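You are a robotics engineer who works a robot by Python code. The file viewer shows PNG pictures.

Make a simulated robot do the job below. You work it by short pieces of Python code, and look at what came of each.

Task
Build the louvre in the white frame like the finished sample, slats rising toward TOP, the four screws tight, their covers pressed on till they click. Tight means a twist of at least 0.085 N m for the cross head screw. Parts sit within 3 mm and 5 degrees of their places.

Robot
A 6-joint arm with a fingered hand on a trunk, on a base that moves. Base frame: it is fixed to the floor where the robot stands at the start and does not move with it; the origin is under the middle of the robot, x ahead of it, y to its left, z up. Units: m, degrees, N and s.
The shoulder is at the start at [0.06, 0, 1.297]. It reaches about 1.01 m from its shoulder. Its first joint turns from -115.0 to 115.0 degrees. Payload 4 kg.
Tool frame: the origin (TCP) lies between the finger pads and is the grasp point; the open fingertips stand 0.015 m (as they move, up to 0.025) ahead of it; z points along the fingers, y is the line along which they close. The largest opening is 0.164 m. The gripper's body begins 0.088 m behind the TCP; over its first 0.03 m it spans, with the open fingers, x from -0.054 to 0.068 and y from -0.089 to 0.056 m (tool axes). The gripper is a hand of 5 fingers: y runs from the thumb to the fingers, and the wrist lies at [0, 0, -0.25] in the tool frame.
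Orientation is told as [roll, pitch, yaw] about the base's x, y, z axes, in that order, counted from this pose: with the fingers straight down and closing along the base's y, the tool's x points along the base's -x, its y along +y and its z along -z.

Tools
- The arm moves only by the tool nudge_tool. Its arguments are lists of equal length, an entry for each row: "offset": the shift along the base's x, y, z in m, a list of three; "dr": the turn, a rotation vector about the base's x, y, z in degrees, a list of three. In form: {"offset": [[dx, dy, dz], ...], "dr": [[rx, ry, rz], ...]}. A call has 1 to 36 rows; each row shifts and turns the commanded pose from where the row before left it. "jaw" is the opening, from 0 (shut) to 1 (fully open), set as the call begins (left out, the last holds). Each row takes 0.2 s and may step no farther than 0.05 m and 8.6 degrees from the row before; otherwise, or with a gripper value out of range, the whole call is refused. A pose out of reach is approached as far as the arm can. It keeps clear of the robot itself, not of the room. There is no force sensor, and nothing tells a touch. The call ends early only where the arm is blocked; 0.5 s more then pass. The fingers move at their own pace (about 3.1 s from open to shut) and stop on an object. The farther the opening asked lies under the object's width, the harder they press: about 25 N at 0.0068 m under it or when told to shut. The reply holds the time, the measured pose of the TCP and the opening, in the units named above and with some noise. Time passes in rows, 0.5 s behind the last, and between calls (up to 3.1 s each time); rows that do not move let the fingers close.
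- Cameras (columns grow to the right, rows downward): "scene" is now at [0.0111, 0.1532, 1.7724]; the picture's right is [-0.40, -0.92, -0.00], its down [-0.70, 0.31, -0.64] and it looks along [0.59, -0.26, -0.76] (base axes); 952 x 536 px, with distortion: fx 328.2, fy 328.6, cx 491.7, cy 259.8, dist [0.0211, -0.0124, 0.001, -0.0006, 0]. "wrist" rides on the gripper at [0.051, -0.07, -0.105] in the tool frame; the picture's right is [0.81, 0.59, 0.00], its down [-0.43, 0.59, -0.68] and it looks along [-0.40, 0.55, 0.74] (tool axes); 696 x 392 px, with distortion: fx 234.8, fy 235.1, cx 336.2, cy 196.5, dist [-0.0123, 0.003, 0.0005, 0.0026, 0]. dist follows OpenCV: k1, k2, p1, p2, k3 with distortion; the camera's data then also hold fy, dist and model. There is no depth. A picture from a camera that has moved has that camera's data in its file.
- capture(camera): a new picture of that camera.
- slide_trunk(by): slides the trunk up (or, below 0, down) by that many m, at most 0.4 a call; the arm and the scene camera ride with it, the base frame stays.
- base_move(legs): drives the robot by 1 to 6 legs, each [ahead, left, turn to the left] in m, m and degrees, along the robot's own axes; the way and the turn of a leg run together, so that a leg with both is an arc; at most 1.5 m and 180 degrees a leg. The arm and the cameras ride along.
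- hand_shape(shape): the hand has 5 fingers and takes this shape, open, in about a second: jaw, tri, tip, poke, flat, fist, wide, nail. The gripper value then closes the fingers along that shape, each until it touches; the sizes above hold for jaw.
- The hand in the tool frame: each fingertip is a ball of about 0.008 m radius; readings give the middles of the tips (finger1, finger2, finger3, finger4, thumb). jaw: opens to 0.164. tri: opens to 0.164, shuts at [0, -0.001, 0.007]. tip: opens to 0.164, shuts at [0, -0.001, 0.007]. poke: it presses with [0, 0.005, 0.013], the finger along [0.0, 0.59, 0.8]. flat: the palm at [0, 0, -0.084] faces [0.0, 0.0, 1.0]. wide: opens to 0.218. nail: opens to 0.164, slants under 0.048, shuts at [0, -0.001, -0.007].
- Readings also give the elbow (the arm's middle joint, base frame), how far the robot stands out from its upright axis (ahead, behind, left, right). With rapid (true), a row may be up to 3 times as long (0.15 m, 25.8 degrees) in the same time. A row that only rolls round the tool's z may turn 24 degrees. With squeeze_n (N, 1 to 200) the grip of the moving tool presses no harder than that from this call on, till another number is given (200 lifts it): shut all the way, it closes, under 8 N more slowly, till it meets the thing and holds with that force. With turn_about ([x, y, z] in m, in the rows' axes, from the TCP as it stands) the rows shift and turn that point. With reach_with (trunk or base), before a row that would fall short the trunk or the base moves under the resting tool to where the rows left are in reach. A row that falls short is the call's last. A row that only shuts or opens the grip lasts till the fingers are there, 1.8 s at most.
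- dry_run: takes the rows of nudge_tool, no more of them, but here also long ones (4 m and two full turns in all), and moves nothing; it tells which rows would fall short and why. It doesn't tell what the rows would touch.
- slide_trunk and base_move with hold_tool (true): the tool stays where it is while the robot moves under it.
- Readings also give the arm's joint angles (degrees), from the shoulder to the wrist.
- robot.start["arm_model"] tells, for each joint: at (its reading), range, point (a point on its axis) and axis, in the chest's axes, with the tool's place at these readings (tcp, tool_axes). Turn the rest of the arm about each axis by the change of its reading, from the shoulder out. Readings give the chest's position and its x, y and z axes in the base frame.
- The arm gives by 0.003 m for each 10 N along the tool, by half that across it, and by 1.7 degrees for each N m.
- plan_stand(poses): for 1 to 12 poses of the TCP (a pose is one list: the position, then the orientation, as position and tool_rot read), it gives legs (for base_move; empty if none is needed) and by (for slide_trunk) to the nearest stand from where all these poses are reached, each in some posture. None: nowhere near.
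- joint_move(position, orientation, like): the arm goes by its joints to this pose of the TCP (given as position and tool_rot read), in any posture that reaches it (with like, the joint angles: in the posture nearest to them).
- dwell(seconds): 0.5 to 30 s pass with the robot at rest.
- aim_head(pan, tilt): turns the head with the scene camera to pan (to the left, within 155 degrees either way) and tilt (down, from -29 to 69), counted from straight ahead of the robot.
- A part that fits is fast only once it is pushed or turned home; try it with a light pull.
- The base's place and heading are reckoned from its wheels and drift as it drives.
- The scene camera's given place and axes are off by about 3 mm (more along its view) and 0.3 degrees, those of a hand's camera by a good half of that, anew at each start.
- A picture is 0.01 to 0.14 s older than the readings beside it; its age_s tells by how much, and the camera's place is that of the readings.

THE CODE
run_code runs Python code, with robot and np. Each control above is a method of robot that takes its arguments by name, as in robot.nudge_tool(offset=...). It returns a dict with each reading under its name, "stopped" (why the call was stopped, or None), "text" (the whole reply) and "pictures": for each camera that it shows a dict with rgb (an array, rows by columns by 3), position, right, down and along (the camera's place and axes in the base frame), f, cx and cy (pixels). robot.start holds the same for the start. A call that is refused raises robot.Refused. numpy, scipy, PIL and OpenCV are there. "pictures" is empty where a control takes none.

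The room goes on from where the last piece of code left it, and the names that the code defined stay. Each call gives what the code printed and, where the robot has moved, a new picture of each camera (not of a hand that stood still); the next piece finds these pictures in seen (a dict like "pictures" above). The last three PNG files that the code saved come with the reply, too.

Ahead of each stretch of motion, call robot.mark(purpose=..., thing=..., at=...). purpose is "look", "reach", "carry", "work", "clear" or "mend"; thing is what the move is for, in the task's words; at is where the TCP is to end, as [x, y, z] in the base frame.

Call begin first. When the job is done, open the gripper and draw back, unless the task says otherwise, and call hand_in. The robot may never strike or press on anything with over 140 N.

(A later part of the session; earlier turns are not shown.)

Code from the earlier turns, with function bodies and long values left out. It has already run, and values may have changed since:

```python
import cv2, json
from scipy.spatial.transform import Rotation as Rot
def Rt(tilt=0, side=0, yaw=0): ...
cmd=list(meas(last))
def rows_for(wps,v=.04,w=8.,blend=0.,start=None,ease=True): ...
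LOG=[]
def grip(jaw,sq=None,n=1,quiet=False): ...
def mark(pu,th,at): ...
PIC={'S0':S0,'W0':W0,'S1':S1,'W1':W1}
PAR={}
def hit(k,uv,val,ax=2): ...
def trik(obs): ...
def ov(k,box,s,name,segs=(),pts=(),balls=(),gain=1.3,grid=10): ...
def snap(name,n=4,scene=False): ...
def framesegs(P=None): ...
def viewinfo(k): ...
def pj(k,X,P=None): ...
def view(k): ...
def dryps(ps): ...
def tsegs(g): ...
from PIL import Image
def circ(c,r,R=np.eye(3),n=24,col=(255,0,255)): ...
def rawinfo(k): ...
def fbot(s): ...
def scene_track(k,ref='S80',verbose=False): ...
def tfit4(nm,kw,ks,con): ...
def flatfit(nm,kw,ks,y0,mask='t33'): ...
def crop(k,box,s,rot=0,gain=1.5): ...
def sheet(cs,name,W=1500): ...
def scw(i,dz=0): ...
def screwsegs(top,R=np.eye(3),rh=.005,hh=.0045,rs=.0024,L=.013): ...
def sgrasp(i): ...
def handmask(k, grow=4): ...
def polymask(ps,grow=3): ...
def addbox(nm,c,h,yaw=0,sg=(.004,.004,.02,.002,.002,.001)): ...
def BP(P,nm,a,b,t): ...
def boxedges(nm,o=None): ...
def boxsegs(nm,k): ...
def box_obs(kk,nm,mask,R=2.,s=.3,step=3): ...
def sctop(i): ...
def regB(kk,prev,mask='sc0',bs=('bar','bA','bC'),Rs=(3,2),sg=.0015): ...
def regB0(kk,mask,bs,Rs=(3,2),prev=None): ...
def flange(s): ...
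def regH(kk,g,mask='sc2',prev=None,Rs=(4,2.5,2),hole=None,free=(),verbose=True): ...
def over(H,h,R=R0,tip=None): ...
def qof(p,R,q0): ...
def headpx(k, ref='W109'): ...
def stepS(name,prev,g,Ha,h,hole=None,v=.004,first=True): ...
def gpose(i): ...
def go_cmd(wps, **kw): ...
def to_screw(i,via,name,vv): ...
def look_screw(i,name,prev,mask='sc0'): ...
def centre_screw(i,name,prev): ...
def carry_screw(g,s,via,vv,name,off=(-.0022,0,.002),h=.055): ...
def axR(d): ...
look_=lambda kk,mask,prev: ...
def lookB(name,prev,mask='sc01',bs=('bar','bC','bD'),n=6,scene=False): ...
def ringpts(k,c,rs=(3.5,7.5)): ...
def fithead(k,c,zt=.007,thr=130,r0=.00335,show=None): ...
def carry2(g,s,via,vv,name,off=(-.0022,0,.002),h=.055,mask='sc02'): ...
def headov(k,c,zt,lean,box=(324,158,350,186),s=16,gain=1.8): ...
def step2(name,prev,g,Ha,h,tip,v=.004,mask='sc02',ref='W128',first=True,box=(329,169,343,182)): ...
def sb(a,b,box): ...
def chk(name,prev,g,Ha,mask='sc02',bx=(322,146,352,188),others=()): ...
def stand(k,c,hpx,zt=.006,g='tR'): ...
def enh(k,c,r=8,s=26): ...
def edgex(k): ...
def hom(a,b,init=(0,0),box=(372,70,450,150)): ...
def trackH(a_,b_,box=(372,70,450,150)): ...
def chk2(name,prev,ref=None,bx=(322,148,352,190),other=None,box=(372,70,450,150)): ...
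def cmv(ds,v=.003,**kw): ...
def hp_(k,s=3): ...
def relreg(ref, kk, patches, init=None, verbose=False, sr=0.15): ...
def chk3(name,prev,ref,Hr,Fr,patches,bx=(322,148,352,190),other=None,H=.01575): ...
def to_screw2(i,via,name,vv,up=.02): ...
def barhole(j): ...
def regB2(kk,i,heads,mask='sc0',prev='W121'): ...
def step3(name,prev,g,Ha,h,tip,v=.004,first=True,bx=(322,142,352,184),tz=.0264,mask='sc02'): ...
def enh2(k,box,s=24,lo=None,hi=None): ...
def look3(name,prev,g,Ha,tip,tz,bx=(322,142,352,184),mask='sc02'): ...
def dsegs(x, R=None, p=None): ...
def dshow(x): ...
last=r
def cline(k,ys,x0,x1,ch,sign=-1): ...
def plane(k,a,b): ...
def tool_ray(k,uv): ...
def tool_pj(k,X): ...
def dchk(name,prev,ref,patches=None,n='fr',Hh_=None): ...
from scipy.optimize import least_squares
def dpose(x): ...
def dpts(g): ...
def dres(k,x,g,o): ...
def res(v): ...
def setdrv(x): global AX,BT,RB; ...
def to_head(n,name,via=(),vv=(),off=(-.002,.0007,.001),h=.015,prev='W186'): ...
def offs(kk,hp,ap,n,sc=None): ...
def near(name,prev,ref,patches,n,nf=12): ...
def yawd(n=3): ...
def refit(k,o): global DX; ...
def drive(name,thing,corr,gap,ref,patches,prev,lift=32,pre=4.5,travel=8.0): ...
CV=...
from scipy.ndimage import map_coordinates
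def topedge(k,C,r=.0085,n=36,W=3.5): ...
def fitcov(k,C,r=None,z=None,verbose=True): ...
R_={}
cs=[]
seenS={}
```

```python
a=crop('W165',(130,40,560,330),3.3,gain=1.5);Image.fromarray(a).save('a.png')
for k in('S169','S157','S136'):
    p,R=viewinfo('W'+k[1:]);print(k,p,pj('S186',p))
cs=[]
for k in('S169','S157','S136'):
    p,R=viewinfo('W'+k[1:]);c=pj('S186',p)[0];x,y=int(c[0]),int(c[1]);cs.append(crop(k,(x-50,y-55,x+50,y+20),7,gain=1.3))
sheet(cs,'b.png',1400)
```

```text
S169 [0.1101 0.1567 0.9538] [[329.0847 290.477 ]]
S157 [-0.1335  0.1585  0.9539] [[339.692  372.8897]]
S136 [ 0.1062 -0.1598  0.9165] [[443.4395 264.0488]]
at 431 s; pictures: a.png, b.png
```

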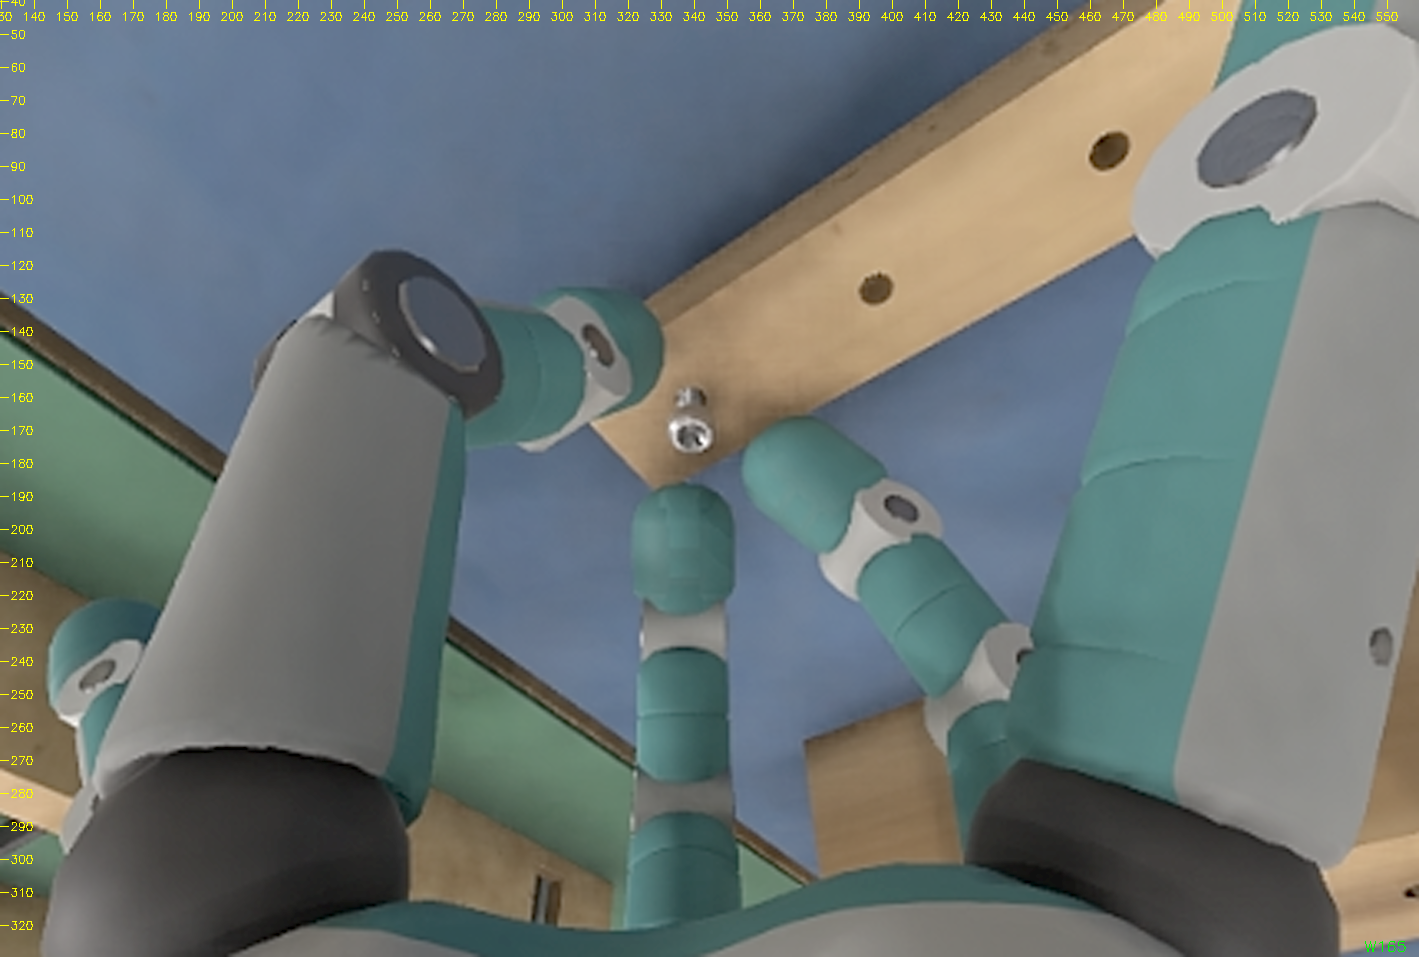

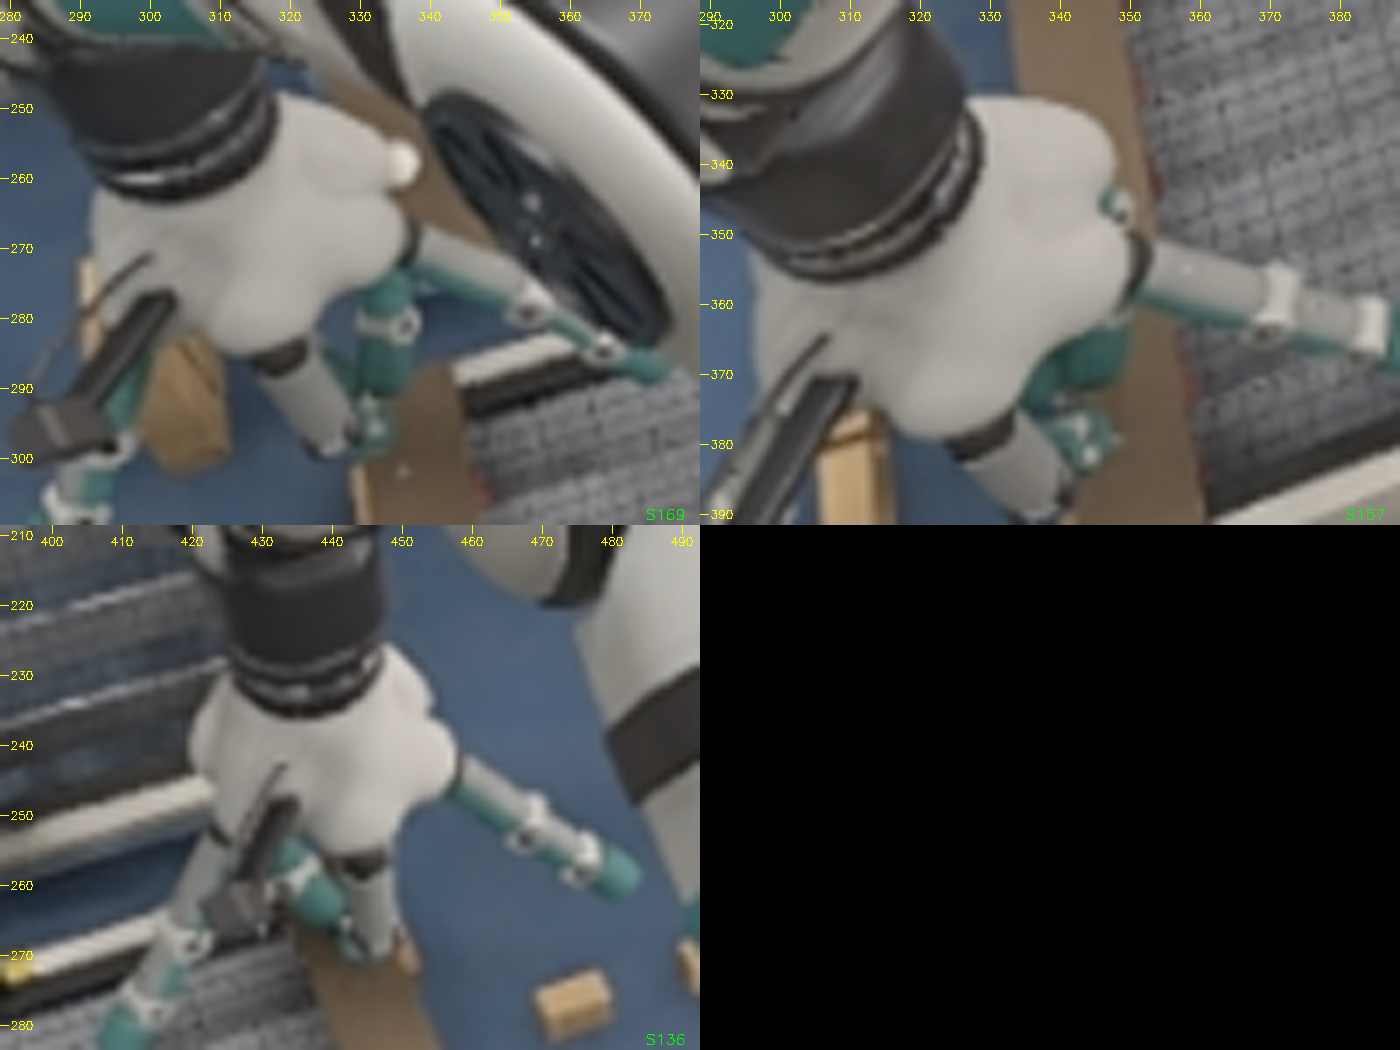

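```python
def onplane(k,uv,az,side):
    o,d=tool_ray(k,uv);e=np.array([np.cos(np.radians(az)),np.sin(np.radians(az)),0]);n=np.array([-e[1],e[0],0])
    sg=np.sign(o@n);X=o+d*(sg*side-o@n)/(d@n);return np.round([X@e*1e3,X[2]*1e3],1)
for s in(.008,.0095,.011):
    print(s,'thumb PIP',onplane('W165',(263.5,138),270,s),'DIP',onplane('W165',(310.5,144),270,s),'f2 DIP',onplane('W165',(403,194),54,s),'f2 PIP',onplane('W165',(441,239),54,s),'f1 PIP',onplane('W165',(511,82),-18,s))
print(PIC['W165']['reading']['fingertips'])
# finger 3 (faces the camera): width and joints
for y,x0,x1 in((205,321,352.5),(230,324,350),(255,323,350.5),(280,321.5,352),(310,320,353.5)):
    print(y,x0,x1)
print(PAR['bD'])
```

```text
0.008 thumb PIP [ 52.9 -34.8] DIP [31.8 -9.4] f2 DIP [37.1 -5.6] f2 PIP [ 51.7 -33.7] f1 PIP [ 79.3 -47.1]
0.0095 thumb PIP [ 53.5 -37.3] DIP [ 33.2 -12.8] f2 DIP [35.8 -7.6] f2 PIP [ 50.1 -35.2] f1 PIP [ 79.  -49.2]
0.011 thumb PIP [ 54.1 -39.8] DIP [ 34.5 -16.2] f2 DIP [34.5 -9.7] f2 PIP [ 48.5 -36.6] f1 PIP [ 78.6 -51.2]
[[0.111, -0.0358, -0.0093], [0.0118, 0.0158, 0.0057], [-0.0123, 0.0164, 0.0057], [-0.1118, -0.0367, -0.0103], [0.0, -0.0204, 0.007]]
205 321 352.5
230 324 350
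255 323 350.5
280 321.5 352
310 320 353.5
[ 0.0726 -0.4793 -0.0006  0.0347  0.0955  0.0703]
at 431 s; pictures: none, as the robot has not moved
```

```python
sheet([crop('W187',(120,120,180,175),10,gain=1.2),crop('W190',(220,10,280,65),10,gain=1.2),crop('W187',(215,25,275,80),10,gain=1.2),crop('S197',(295,400,335,440),14,gain=1.2)],'a.png',1300)
a=crop('W160',(100,0,696,330),2.4,gain=1.4);Image.fromarray(a).save('b.png')
```

```text
at 431 s; pictures: a.png, b.png
```

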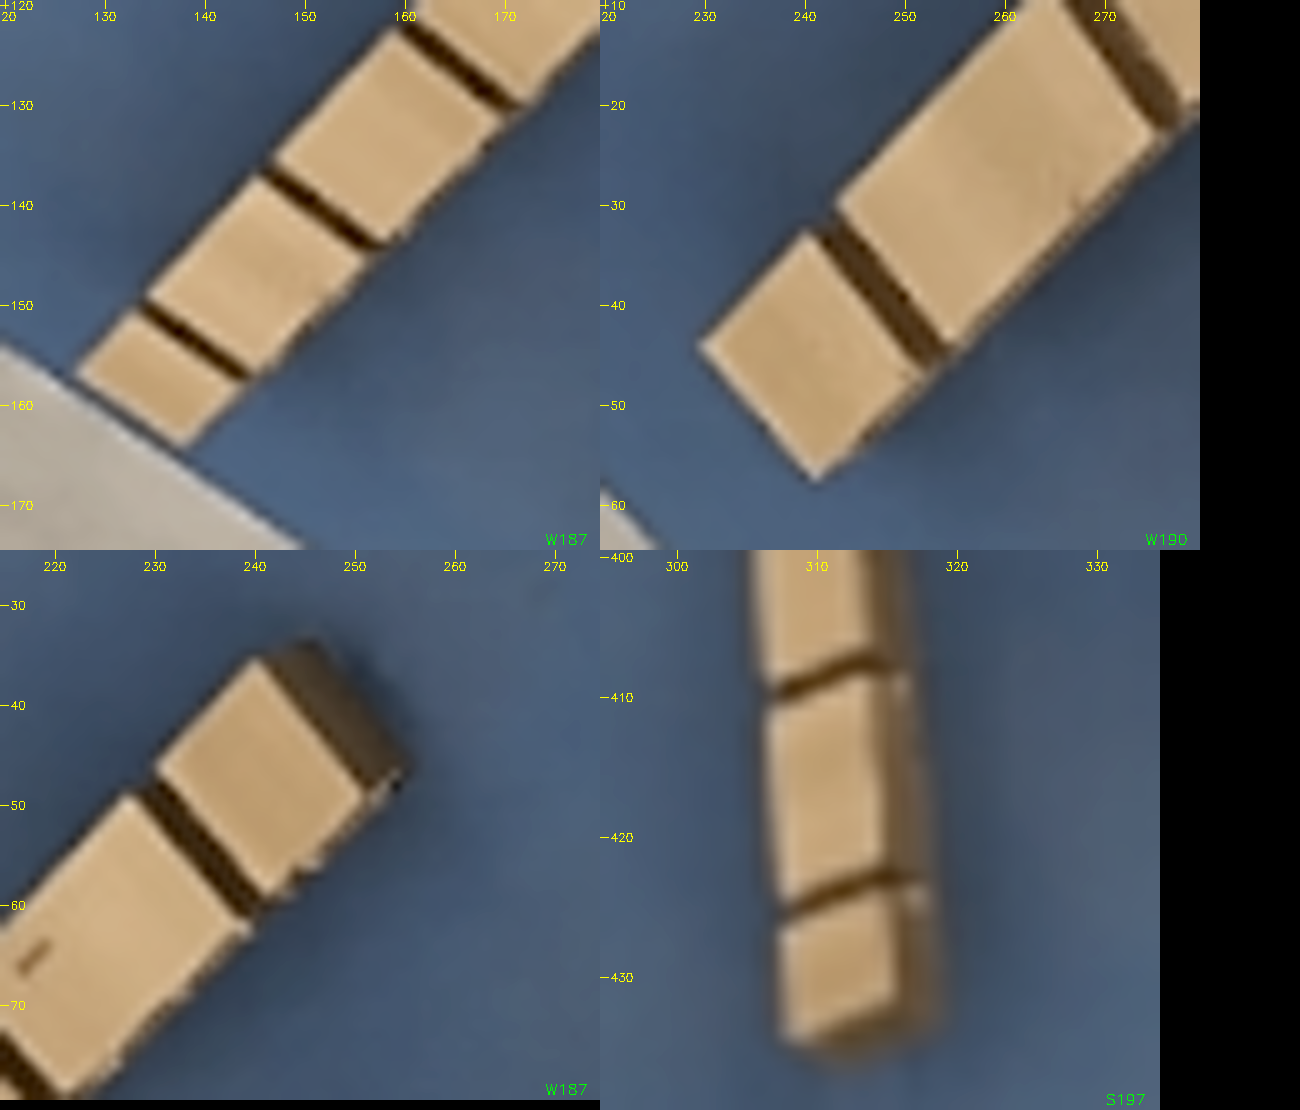

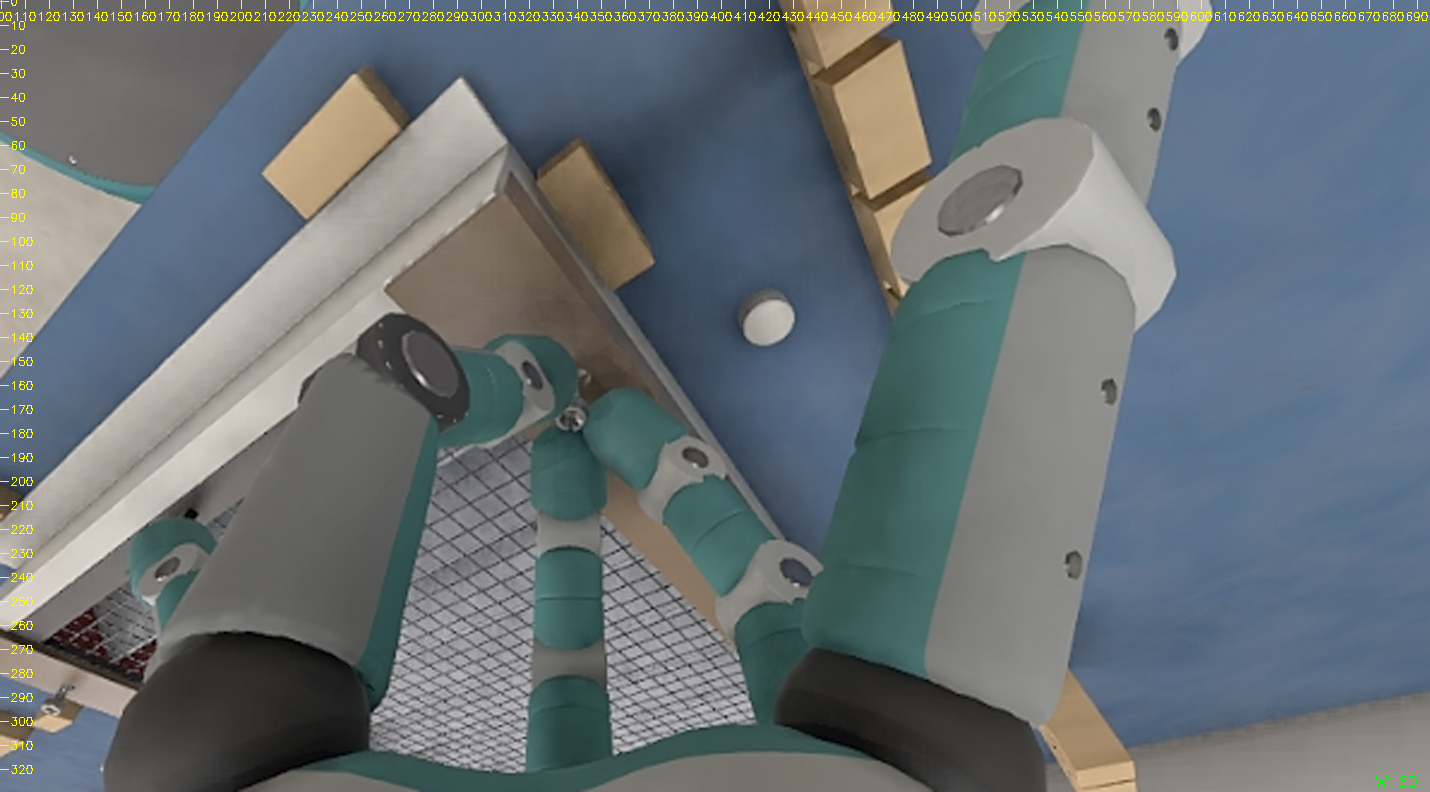

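```python
scene_track('S197')
print('rail near/out',trik([('W187',(127,156.5)),('W190',(229.3,44.2)),('S197',(307.6,434.6))]))
print('rail near/in',trik([('W187',(138,164.2)),('W190',(241,57.6)),('S197',(315.5,431.6))]))
for uv in[(240,35.3),(251,49)]: print('far',hit('W187',uv,.873))
for uv in[(324,73),(342.5,60),(372,108),(356,120)]: print('stop',hit('W160',uv,.858),hit('W160',uv,.868))
print('strip edge',hit('W160',(385,160),.899),hit('W160',(390,160),.885))
for s in tsegs('tL'): print(np.round(s[0],4),np.round(s[1],4))
for k in('W160','W190'):
    pass
print('frame corners',[np.round(s[0],4) for s in framesegs()[:4]])
```

```text
S197 8 patches, rms 0.04
rail near/out (array([-0.2041,  0.2627,  0.8693]), [0.4, 0.3, 0.6])
rail near/in (array([-0.2044,  0.2465,  0.8689]), [0.4, 0.3, 0.5])
far [0.0515 0.261  0.873 ]
far [0.0514 0.2456 0.873 ]
stop [-0.1698  0.175   0.858 ] [-0.1716  0.1769  0.868 ]
stop [-0.1688  0.1897  0.858 ] [-0.1707  0.1908  0.868 ]
stop [-0.1296  0.1893  0.858 ] [-0.1337  0.1904  0.868 ]
stop [-0.1286  0.1745  0.858 ] [-0.1328  0.1765  0.868 ]
strip edge [-0.1107  0.1833  0.899 ] [-0.0989  0.1836  0.885 ]
[0.1593 0.1341 0.8987] [-0.18    0.1358  0.8987]
[0.1593 0.1341 0.8949] [-0.18    0.1358  0.8949]
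[0.1595 0.1731 0.8987] [-0.1799  0.1748  0.8987]
[0.1595 0.1731 0.8817] [-0.1799  0.1748  0.8817]
[0.1593 0.1341 0.8987] [0.1595 0.1731 0.8987]
[0.1593 0.1341 0.8949] [0.1595 0.1731 0.8949]
[-0.18    0.1358  0.8987] [-0.1799  0.1748  0.8987]
[-0.18    0.1358  0.8949] [-0.1799  0.1748  0.8949]
frame corners [array([0.1593, 0.1704, 0.8949]), array([ 0.1579, -0.1697,  0.8949]), array([-0.1819, -0.1683,  0.8949]), array([-0.1805,  0.1718,  0.8949])]
at 431 s; pictures: none, as the robot has not moved
```

```python
from scipy.optimize import fsolve
AZ={'f1':-18,'f2':54,'f3':126,'f4':198,'th':270}
def fing(rho,zt=6.5):
    if rho is None: a=np.radians([46,46,46])
    else:
        def f(q):
            a=np.radians([q[0],q[0]-q[1],q[0]-1.26*q[1]]);L=np.array([43,31,21.5]);return [47+L@np.sin(a)-rho,-78+L@np.cos(a)-zt]
        q=fsolve(f,[5,40]);a=np.radians([q[0],q[0]-q[1],q[0]-1.26*q[1]])
    P=[np.array([47.,-78])]
    for l,x in zip((43,31,21.5),a): P.append(P[-1]+l*np.array([np.sin(x),np.cos(x)]))
    return np.array(P)
def handballs(w):
    B_=[];N=[]
    for n,az in AZ.items():
        P=fing(None if n in('f1','f4') else w*500+7.2);e=np.array([np.cos(np.radians(az)),np.sin(np.radians(az)),0])
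        for i in range(3):
            for s in np.linspace(0,1,7):
                q=P[i]+s*(P[i+1]-P[i]);B_.append(np.r_[e*q[0]+[0,0,q[1]],11.5 if (i==0 or (i==1 and s<.3)) else 10]);N.append(n)
        for z in(-85,-100,-115): B_.append(np.r_[e*42+[0,0,z],19]);N.append('palm')
    for z in(-135,-160,-190,-220): B_.append([0,0,z,46]);N.append('wrist')
    B_.append([0,0,-250,62]);N.append('wrist')
    for q in[(51,-70,-112),(40,-55,-130),(28,-38,-148)]: B_.append(np.r_[q,24]);N.append('cam')
    return np.array(B_)*1e-3,N
BX={'block':(.0726,-.4793,.0347,.0955,.848,.918),'driver':(.0715,-.4355,.025,.025,.95,1.076),'slider':(.047,-.442,.008,.008,.948,.963),'red':(.072,-.524,.013,.015,.93,1.045),
'bar':(-.1085,-.4566,.0162,.08,.848,.864),'bA':(-.0978,-.3097,.008,.0155,.848,.867),'bE':(-.0979,-.241,.008,.0155,.848,.867),'bB':(.0615,-.3125,.008,.0155,.848,.867),'bC':(.064,-.24,.008,.0155,.848,.867),
'frame':(-.0112,.0012,.1705,.1732,.848,.899),'sill':(-.188,.001,.008,.171,.848,.868),'rail':(-.076,.254,.128,.008,.848,.869),'stop':(-.149,.182,.021,.008,.848,.861),'tabN':(-.165,.001,.008,.02,.895,.913),'tabF':(.142,.001,.008,.02,.895,.913),'stand':(.218,.245,.03,.02,.848,.91)}
def clear(p,R,w,top=4,skip=()):
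    Bl,N=handballs(w);X=p+Bl[:,:3]@R.T;out=[]
    for n,(u,v,hu,hv,z0,z1) in BX.items():
        if n in skip: continue
        d=np.linalg.norm(np.maximum(np.abs(X-[u,v,(z0+z1)/2])-[hu,hv,(z1-z0)/2],0),axis=1)-Bl[:,3];j=d.argmin();out.append((round(d[j]*1e3,1),n,N[j]))
    m=(np.abs(X[:,1])<.22)&(X[:,2]>.86)
    if m.any():
        d=(-.884*(X[:,0]-.222)+.468*(X[:,2]-.953)-Bl[:,3])+np.where(m,0,1);j=d.argmin();out.append((round(d[j]*1e3,1),'sample',N[j]))
    out.sort();return [(float(a),b,c) for a,b,c in out[:top]]
print(np.round(fing(20),1).tolist(),np.round(fing(None),1).tolist())
CV['a']=np.array([-.0186,-.4046,.8566]);CV['b']=np.array([.157,-.5175,.8566]);CV['d']=np.array([-.0868,.2097,.8566])
print('c',trik([('W177',(431.5,99.5)),('W194',(626.5,186.5)),('S196',(547.7,228.6))]),'b',trik([('W177',(417.1,75.1)),('W180',(425.1,87.7)),('W194',(626,167.5)),('S196',(536.6,233))]))
for n,du,w,t,ys in(('a',-.001,.024,-2,(-6,0,6)),('b',.003,.027,3,(174,180,186)),('c',.001,.024,2,(180,186,192,198,204))):
    for y in ys:
        R=Rot.from_euler('y',t,degrees=True).as_matrix()@Rt(0,0,y);print(n,y,clear(np.r_[CV[n][0]+du,CV[n][1],.8665],R,w))
for u in(-.15,-.165,-.18,-.19,-.2):
    best=max(((clear(np.array([u,v,.8665]),Rt(0,0,y),.024,1)[0],v,y) for v in np.arange(.204,.232,.002) for y in range(-20,40,4)),key=lambda a:a[0][0]);print(u,best)
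print('table edge',hit('W160',(240,30),.848),hit('W160',(110,180),.848),hit('W190',(200,36),.848),hit('W190',(265,110),.848))
```

```text
[[47.0, -78.0], [51.5, -35.2], [34.7, -9.2], [20.0, 6.5]] [[47.0, -78.0], [77.9, -48.1], [100.2, -26.6], [115.7, -11.7]]
c (array([ 0.1614, -0.5652,  0.855 ]), [0.7, 0.9, 0.7]) b (array([ 0.1573, -0.5176,  0.8554]), [0.5, 1.0, 0.4, 0.6])
a -6 [(3.9, 'block', 'f2'), (11.4, 'slider', 'palm'), (18.2, 'bar', 'f4'), (18.9, 'driver', 'palm')]
a 0 [(6.1, 'block', 'f3'), (9.0, 'slider', 'palm'), (16.1, 'driver', 'palm'), (25.5, 'bA', 'f1')]
a 6 [(3.2, 'block', 'f3'), (7.6, 'slider', 'palm'), (13.7, 'driver', 'palm'), (14.7, 'bA', 'f1')]
b 174 [(-2.0, 'block', 'f2'), (24.1, 'red', 'f2'), (27.8, 'driver', 'palm'), (68.6, 'slider', 'palm')]
b 180 [(0.9, 'block', 'f2'), (26.6, 'red', 'palm'), (27.9, 'driver', 'palm'), (67.8, 'slider', 'palm')]
b 186 [(-2.0, 'block', 'f3'), (25.9, 'red', 'palm'), (28.9, 'driver', 'palm'), (67.7, 'slider', 'palm')]
c 180 [(3.3, 'block', 'f3'), (27.0, 'red', 'palm'), (67.0, 'driver', 'palm'), (98.3, 'slider', 'palm')]
c 186 [(0.4, 'block', 'f3'), (24.8, 'red', 'palm'), (69.5, 'driver', 'palm'), (99.6, 'slider', 'palm')]
c 192 [(-2.0, 'block', 'f3'), (23.4, 'red', 'palm'), (71.6, 'driver', 'wrist'), (101.5, 'slider', 'palm')]
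c 198 [(-3.9, 'block', 'f3'), (22.8, 'red', 'palm'), (68.5, 'driver', 'f4'), (103.9, 'slider', 'palm')]
c 204 [(-5.3, 'block', 'f3'), (23.2, 'red', 'palm'), (61.9, 'driver', 'f4'), (100.0, 'slider', 'f4')]
-0.15 ((0.1, 'rail', 'f2'), np.float64(0.224), -12)
-0.165 ((0.5, 'frame', 'f3'), np.float64(0.216), 0)
-0.18 ((1.4, 'frame', 'f3'), np.float64(0.214), 4)
-0.19 ((1.5, 'stop', 'f3'), np.float64(0.212), 8)
-0.2 ((2.7, 'rail', 'f2'), np.float64(0.21), 12)
table edge [-0.2205  0.1446  0.848 ] [-0.2181 -0.0645  0.848 ] [-0.2329  0.2903  0.848 ] [-0.235   0.1864  0.848 ]
at 431 s; pictures: none, as the robot has not moved
```

```python
for y in(160,166,172,176): 
    R=Rot.from_euler('y',2,degrees=True).as_matrix()@Rt(0,0,y);print('c',y,clear(np.r_[.1624,-.565,.8665],R,.024))
print('stand',[hit('S197',uv,z) for uv,z in(((291,273),.90),((299,271),.90),((303,303),.848),((311,299),.848))])
Bl,N=handballs(.024)
def cl1(p,R):
    X=p+Bl[:,:3]@R.T;best=(1,)
    for n in('frame','sill','rail','stop','stand','stop2'):
        u,v,hu,hv,z0,z1=BX[n];d=np.linalg.norm(np.maximum(np.abs(X-[u,v,(z0+z1)/2])-[hu,hv,(z1-z0)/2],0),axis=1)-Bl[:,3];j=d.argmin()
        if d[j]<best[0]: best=(d[j],n,N[j])
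    return best
BX['stop2']=(.128,.182,.021,.008,.848,.861)
RY={y:Rt(0,0,y) for y in range(-180,180,4)}
for u in(-.087,-.12,-.15,-.165,-.18,-.19,-.2,.03,.04,.05,.06,.07,.08):
    res_=sorted(((cl1(np.array([u,v,.8665]),R),round(v,3),y) for v in np.arange(.204,.246,.002) for y,R in RY.items()),key=lambda a:-a[0][0])
    print(u,[(round(a[0][0]*1e3,1),)+a[0][1:]+(float(a[1]),a[2]) for a in res_[:2]])
Image.fromarray(crop('S197',(270,250,370,450),5,gain=1.2)).save('a.png')
```

```text
c 160 [(-2.9, 'block', 'f2'), (35.9, 'red', 'palm'), (64.2, 'driver', 'palm'), (99.2, 'slider', 'palm')]
c 166 [(1.6, 'block', 'f2'), (34.4, 'red', 'palm'), (64.6, 'driver', 'palm'), (98.5, 'slider', 'palm')]
c 172 [(6.7, 'block', 'f2'), (31.2, 'red', 'palm'), (65.7, 'driver', 'palm'), (98.4, 'slider', 'palm')]
c 176 [(5.9, 'block', 'f3'), (29.2, 'red', 'palm'), (66.8, 'driver', 'palm'), (98.7, 'slider', 'palm')]
stand [array([0.2686, 0.2678, 0.9   ]), array([0.2672, 0.2455, 0.9   ]), array([0.1856, 0.2602, 0.848 ]), array([0.1911, 0.2374, 0.848 ])]
-0.087 [(np.float64(-6.8), 'rail', 'th', 0.246, -92), (np.float64(-6.8), 'rail', 'th', 0.246, -88)]
-0.12 [(np.float64(-5.0), 'frame', 'f3', 0.226, -28), (np.float64(-5.4), 'rail', 'th', 0.228, -28)]
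-0.15 [(np.float64(0.1), 'rail', 'f2', 0.226, -16), (np.float64(0.1), 'rail', 'f2', 0.224, -12)]
-0.165 [(np.float64(0.5), 'frame', 'f3', 0.216, 0), (np.float64(0.4), 'rail', 'f2', 0.218, 0)]
-0.18 [(np.float64(1.4), 'frame', 'f3', 0.214, 4), (np.float64(1.0), 'sill', 'f4', 0.212, 8)]
-0.19 [(np.float64(1.5), 'stop', 'f3', 0.212, 8), (np.float64(1.4), 'frame', 'f3', 0.214, 4)]
-0.2 [(np.float64(4.1), 'rail', 'th', 0.218, -52), (np.float64(3.8), 'rail', 'f3', 0.212, 156)]
0.03 [(np.float64(-6.8), 'rail', 'th', 0.246, -92), (np.float64(-6.8), 'rail', 'th', 0.246, -88)]
0.04 [(np.float64(-6.8), 'rail', 'th', 0.246, -92), (np.float64(-6.8), 'rail', 'th', 0.246, -88)]
0.05 [(np.float64(0.8), 'rail', 'th', 0.238, -132), (np.float64(-0.0), 'rail', 'f3', 0.24, -132)]
0.06 [(np.float64(3.8), 'frame', 'f2', 0.24, -120), (np.float64(3.5), 'stand', 'f1', 0.24, -116)]
0.07 [(np.float64(7.5), 'rail', 'f3', 0.246, -88), (np.float64(6.6), 'rail', 'f4', 0.244, -88)]
0.08 [(np.float64(8.3), 'rail', 'f4', 0.246, -88), (np.float64(8.2), 'rail', 'f2', 0.246, 80)]
at 431 s; pictures: a.png
```

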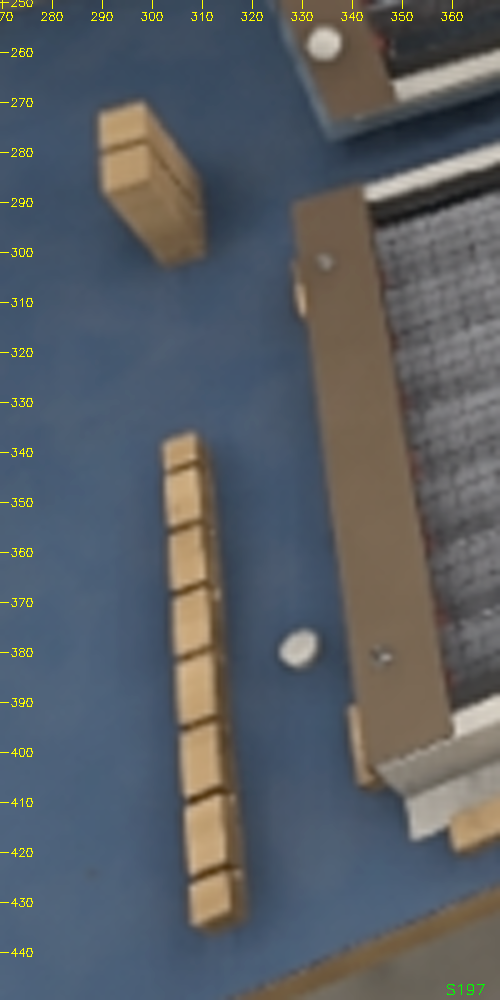

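```python
print(last['clock'],last['gripper_width'],cmd[0])
mark('clear','driver',cmd[0]+[.004,.003,.122])
grip(.46,10,1,quiet=True);print(last['clock'],last['gripper_width'],last['fingertips'])
snap('198',6,scene=True);view('W198');PAR['vW198'][:]=PAR['vW196']
sheet([crop('S198',(500,175,590,270),8,gain=1.3),crop('W198',(180,60,520,330),2.2,gain=1.6)],'a.png',1480)
```

```text
430.8 0.0429 [ 0.0631 -0.4368  0.9938]
432.3 0.0763 [[0.0443, -0.0136, 0.0061], [0.0279, 0.0372, 0.005], [-0.0275, 0.0383, 0.0062], [-0.0427, -0.0131, 0.0063], [0.0001, -0.0447, 0.0058]]
at 432 s; pictures: scene, wrist, a.png
```

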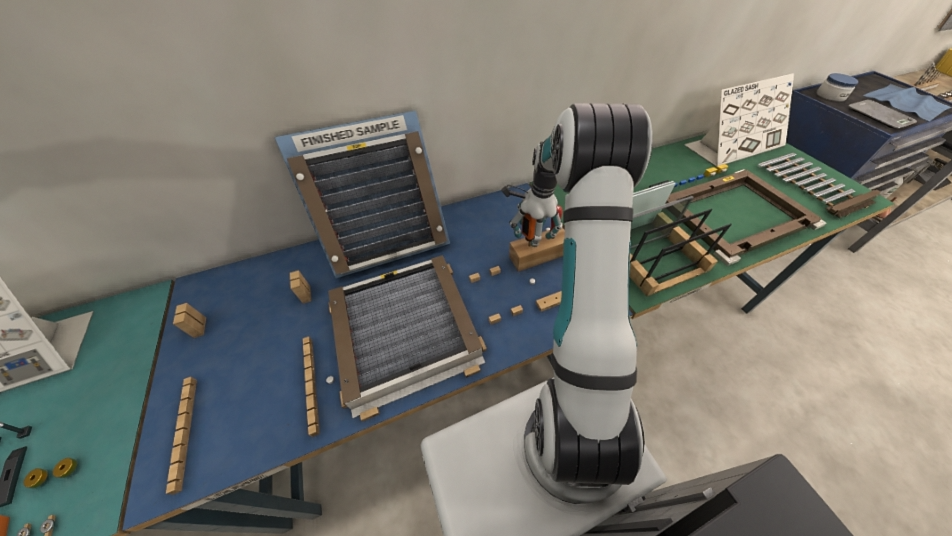

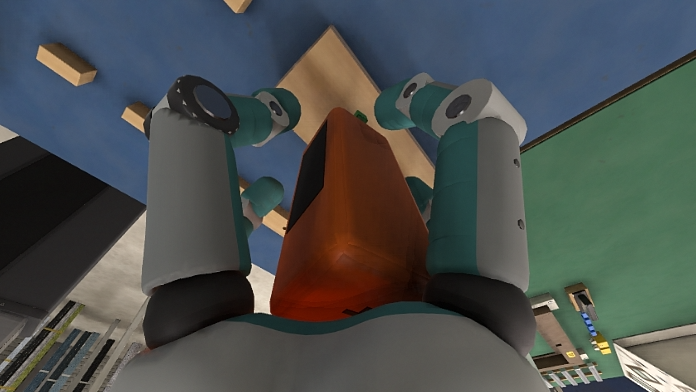

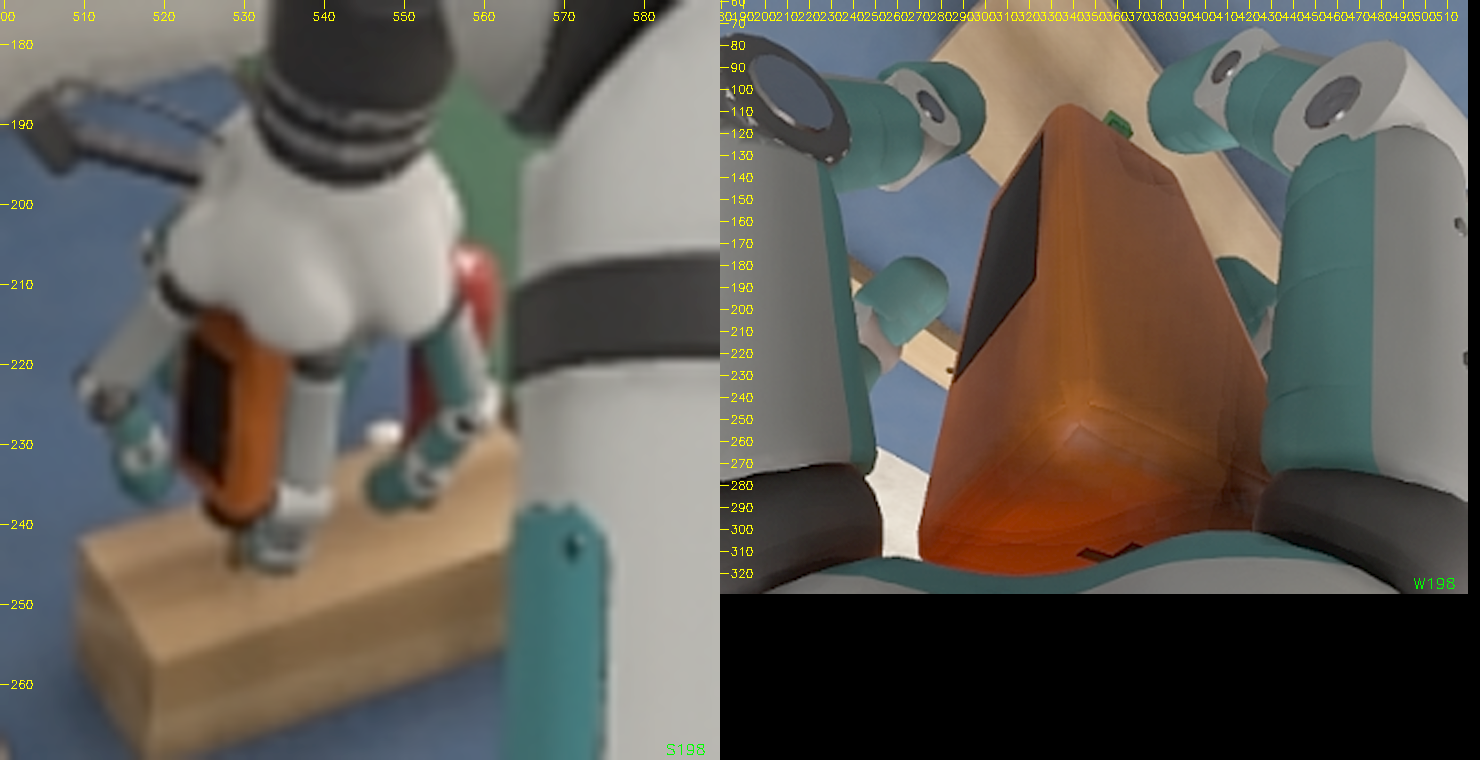

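```python
mark('clear','driver',cmd[0]+[.02,.008,.125])
cmv([(5,3,20),(7,4,65),(8,1,40)],v=.03,blend=.5)
last=robot.hand_shape(shape='tri');print(last['clock'],last['gripper_width'],last['stopped'])
snap('199',12,scene=True);view('W199');PAR['vW199'][:]=PAR['vW180'];scene_track('S199')
print(cmd[0],viewinfo('W199')[0])
ov('W199',(0,0,696,392),2,'w.png',segs=boxsegs('bD','W199'),pts=[CV['a'],CV['b'],CV['c']],grid=50)
sheet([crop('S199',(495,150,600,290),6,gain=1.3)],'a.png',640)
```

```text
434.9 0.1543 None
S199 10 patches, rms 0.037
[ 0.0831 -0.4288  1.1188] [ 0.0841 -0.4301  1.1191]
at 435 s; pictures: scene, wrist, w.png, a.png
```

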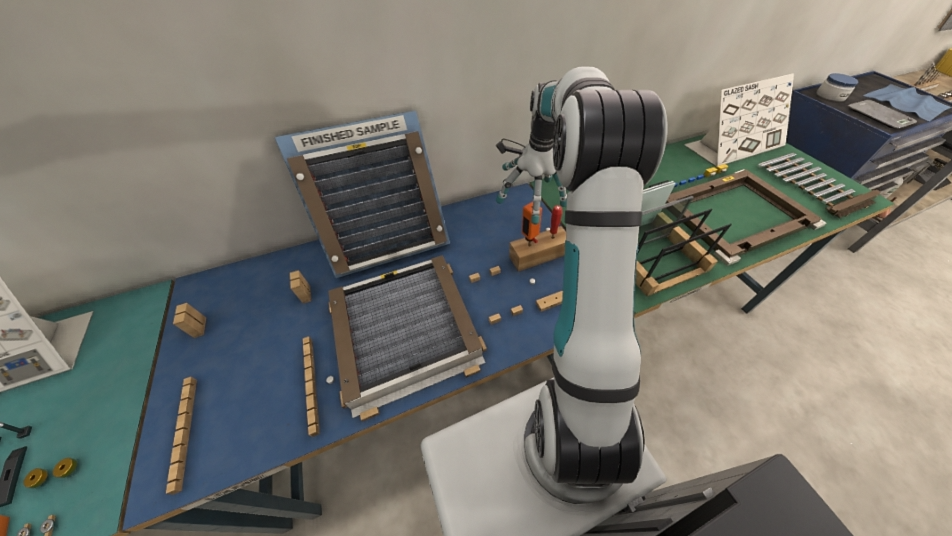

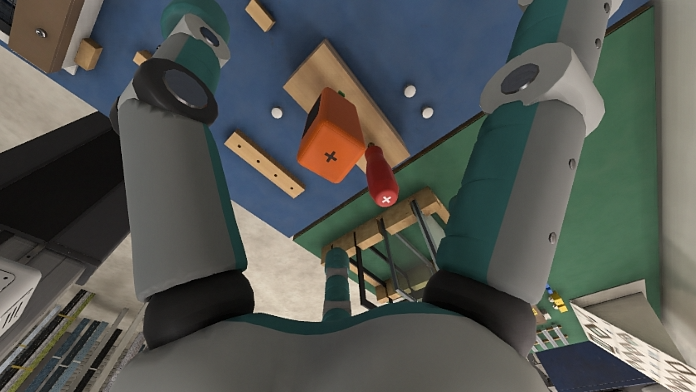

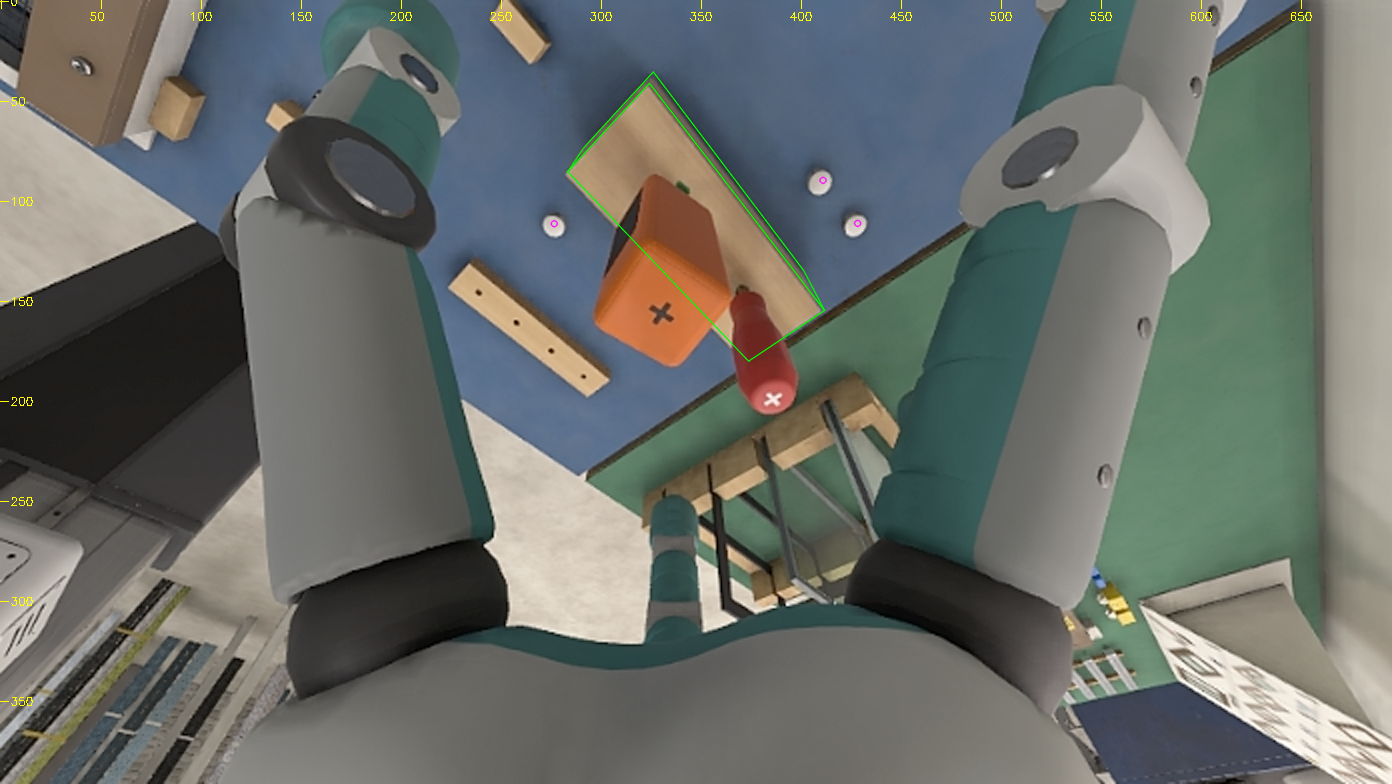

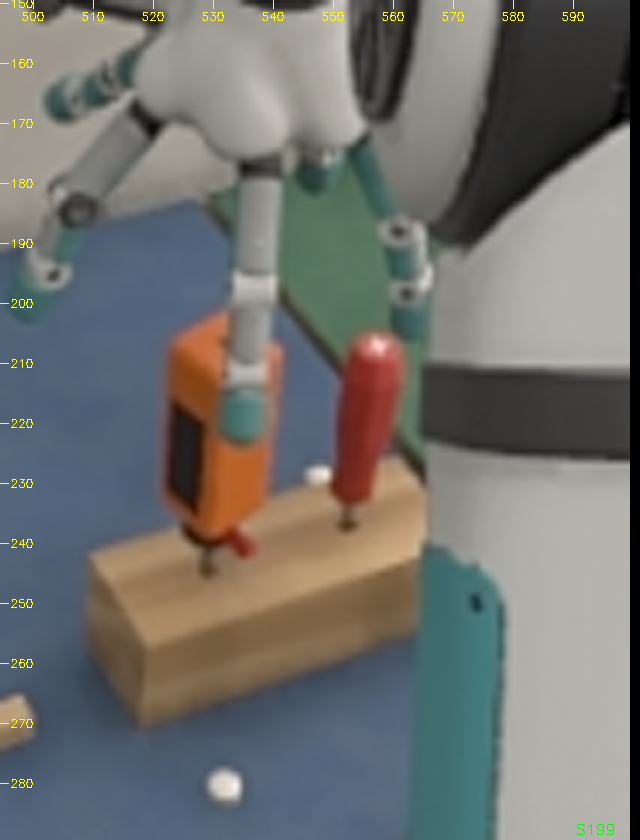

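```python
Image.fromarray(crop('W199',(285,80,380,195),7,gain=1.3)).save('a.png')
Pq=np.array([hit('W199',uv,1.076) for uv in[(325.5,120.5),(366,149),(336,184.5),(295.5,158)]]);print(Pq,Pq.mean(0),[round(np.degrees(np.arctan2(*(Pq[(i+1)%4]-Pq[i])[1::-1])),1) for i in range(4)],hit('W199',(330.3,156.3),1.076),'red',hit('W199',(386,199.5),1.045))
for n in 'abc': fitcov('W199',CV[n])
```

```text
[[ 0.0918 -0.4103  1.076 ]
 [ 0.0993 -0.4452  1.076 ]
 [ 0.0621 -0.4546  1.076 ]
 [ 0.0556 -0.4163  1.076 ]] [ 0.0772 -0.4316  1.076 ] [np.float64(-77.8), np.float64(-165.9), np.float64(99.5), np.float64(9.4)] [ 0.076  -0.4325  1.076 ] red [ 0.0729 -0.5196  1.045 ]
W199 centre [-0.0206 -0.4057  0.8566] r 8.32 n 36 rms 0.13 px [276.4 112.7]
W199 centre [ 0.1544 -0.518   0.8566] r 8.36 n 36 rms 0.15 px [409.6  91.1]
W199 centre [ 0.1588 -0.565   0.8566] r 8.27 n 36 rms 0.15 px [427.4 112.6]
at 435 s; pictures: a.png
```

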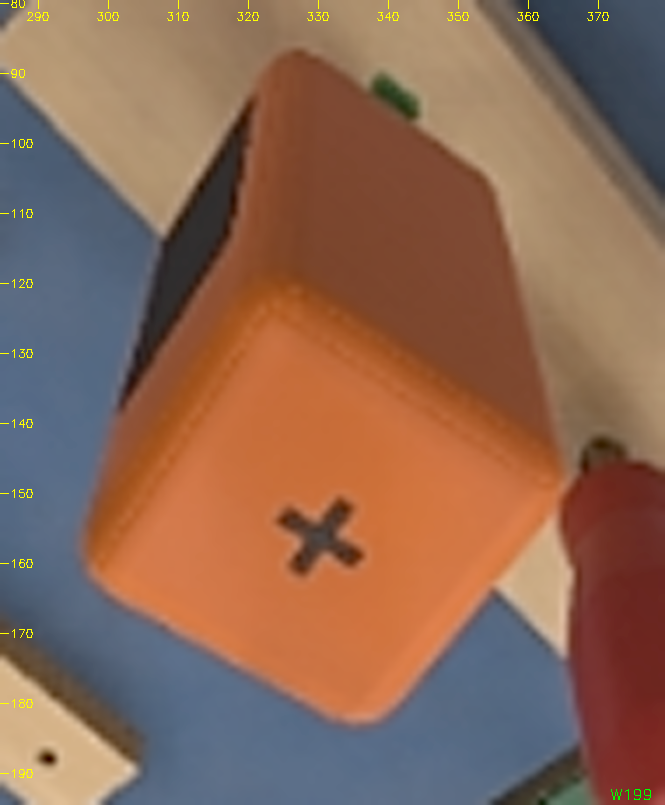

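```python
BX['driver']=(.076,-.433,.025,.025,.95,1.078);BX['red']=(.073,-.521,.014,.015,.93,1.047);BX['stand']=(.218,.25,.031,.012,.848,.915)
CV['c']=np.array([.1613,-.5645,.8566])
def pathclear(wps,v,w,blend,w0,w1,show=False):
    ps=rows_for(wps,v,w,blend);out=[]
    for i,(p,R) in enumerate(ps):
        ww=max(w1,w0-.009*max(i-1,0)) if w1<w0 else min(w1,w0+.011*i);out.append(clear(p,R,ww,1)[0]+(i,))
    print(len(ps),'rows; worst',sorted(out)[:3]);print(dryps(ps)[:400]);return ps
def RY_(t,y): return Rot.from_euler('y',t,degrees=True).as_matrix()@Rt(0,0,y)
Rb=RY_(3,-180)
hb=np.r_[CV['b'][0]+.003-.001,CV['b'][1]+.0008,.906]
wps=[(np.array([.175,-.485,1.118]),RY_(0,-150)),(np.array([.19,-.512,1.03]),RY_(2,-180)),(hb+[.008,0,.04],Rb),(hb,Rb)]
ps=pathclear(wps,[.035,.035,.03,.02],8.,.8,.154,.027)
```

```text
17 rows; worst [(11.0, 'block', 'f2', 16), (16.3, 'block', 'f2', 15), (21.2, 'driver', 'f3', 13)]
every row is in reach
fingertips at the last pose, as now bent (base frame): [[0.8, -0.949, 0.914], [0.698, -0.879, 0.902], [0.707, -0.774, 0.902], [0.82, -0.729, 0.911], [0.863, -0.842, 0.894]]
at 435 s; pictures: scene, wrist
```

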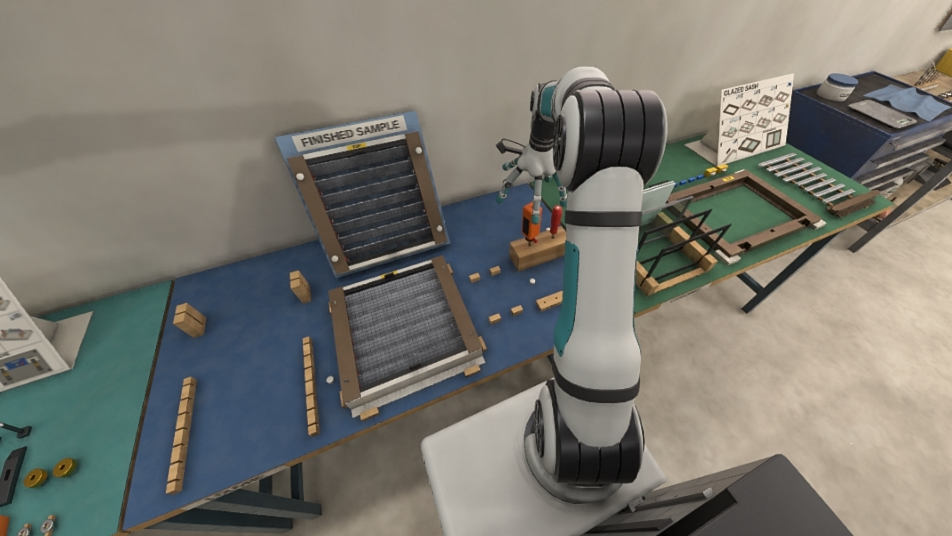

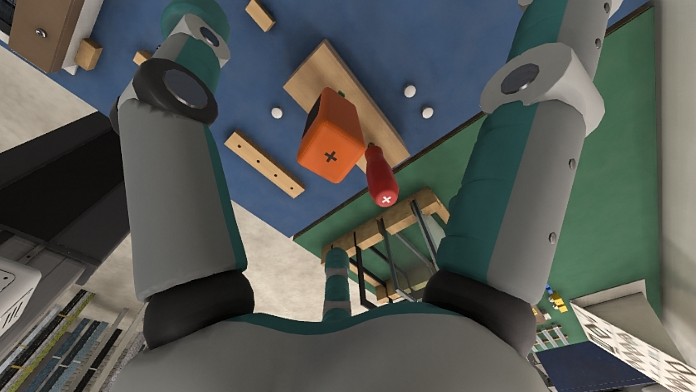

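```python
mark('reach','cover',np.r_[CV['b'][:2],.8665])
go_cmd(wps,v=[.035,.035,.03,.02],w=8.,blend=.8,jaw=.027/.164,sq=25,hold=1)
snap('200',16,scene=True);view('W200');PAR['vW200'][:]=PAR['vW180']
print(last['clock'],last['gripper_width'],last['joint angles'] if 'joint angles' in last else '',cmd[0],viewinfo('W200')[0],rawinfo('W200')[0])
ov('W200',(0,0,696,392),2,'w.png',segs=boxsegs('bD','W200')+circ(CV['b'],.0083)+circ(CV['c'],.0083),grid=50)
```

```text
438.9 0.0279 [26.2, 70.4, 0.0, 46.2, -1.5, 66.2, 154.7] [ 0.159  -0.5167  0.906 ] [ 0.1569 -0.5187  0.9037] [ 0.1576 -0.5161  0.9033]
at 439 s; pictures: scene, wrist, w.png
```

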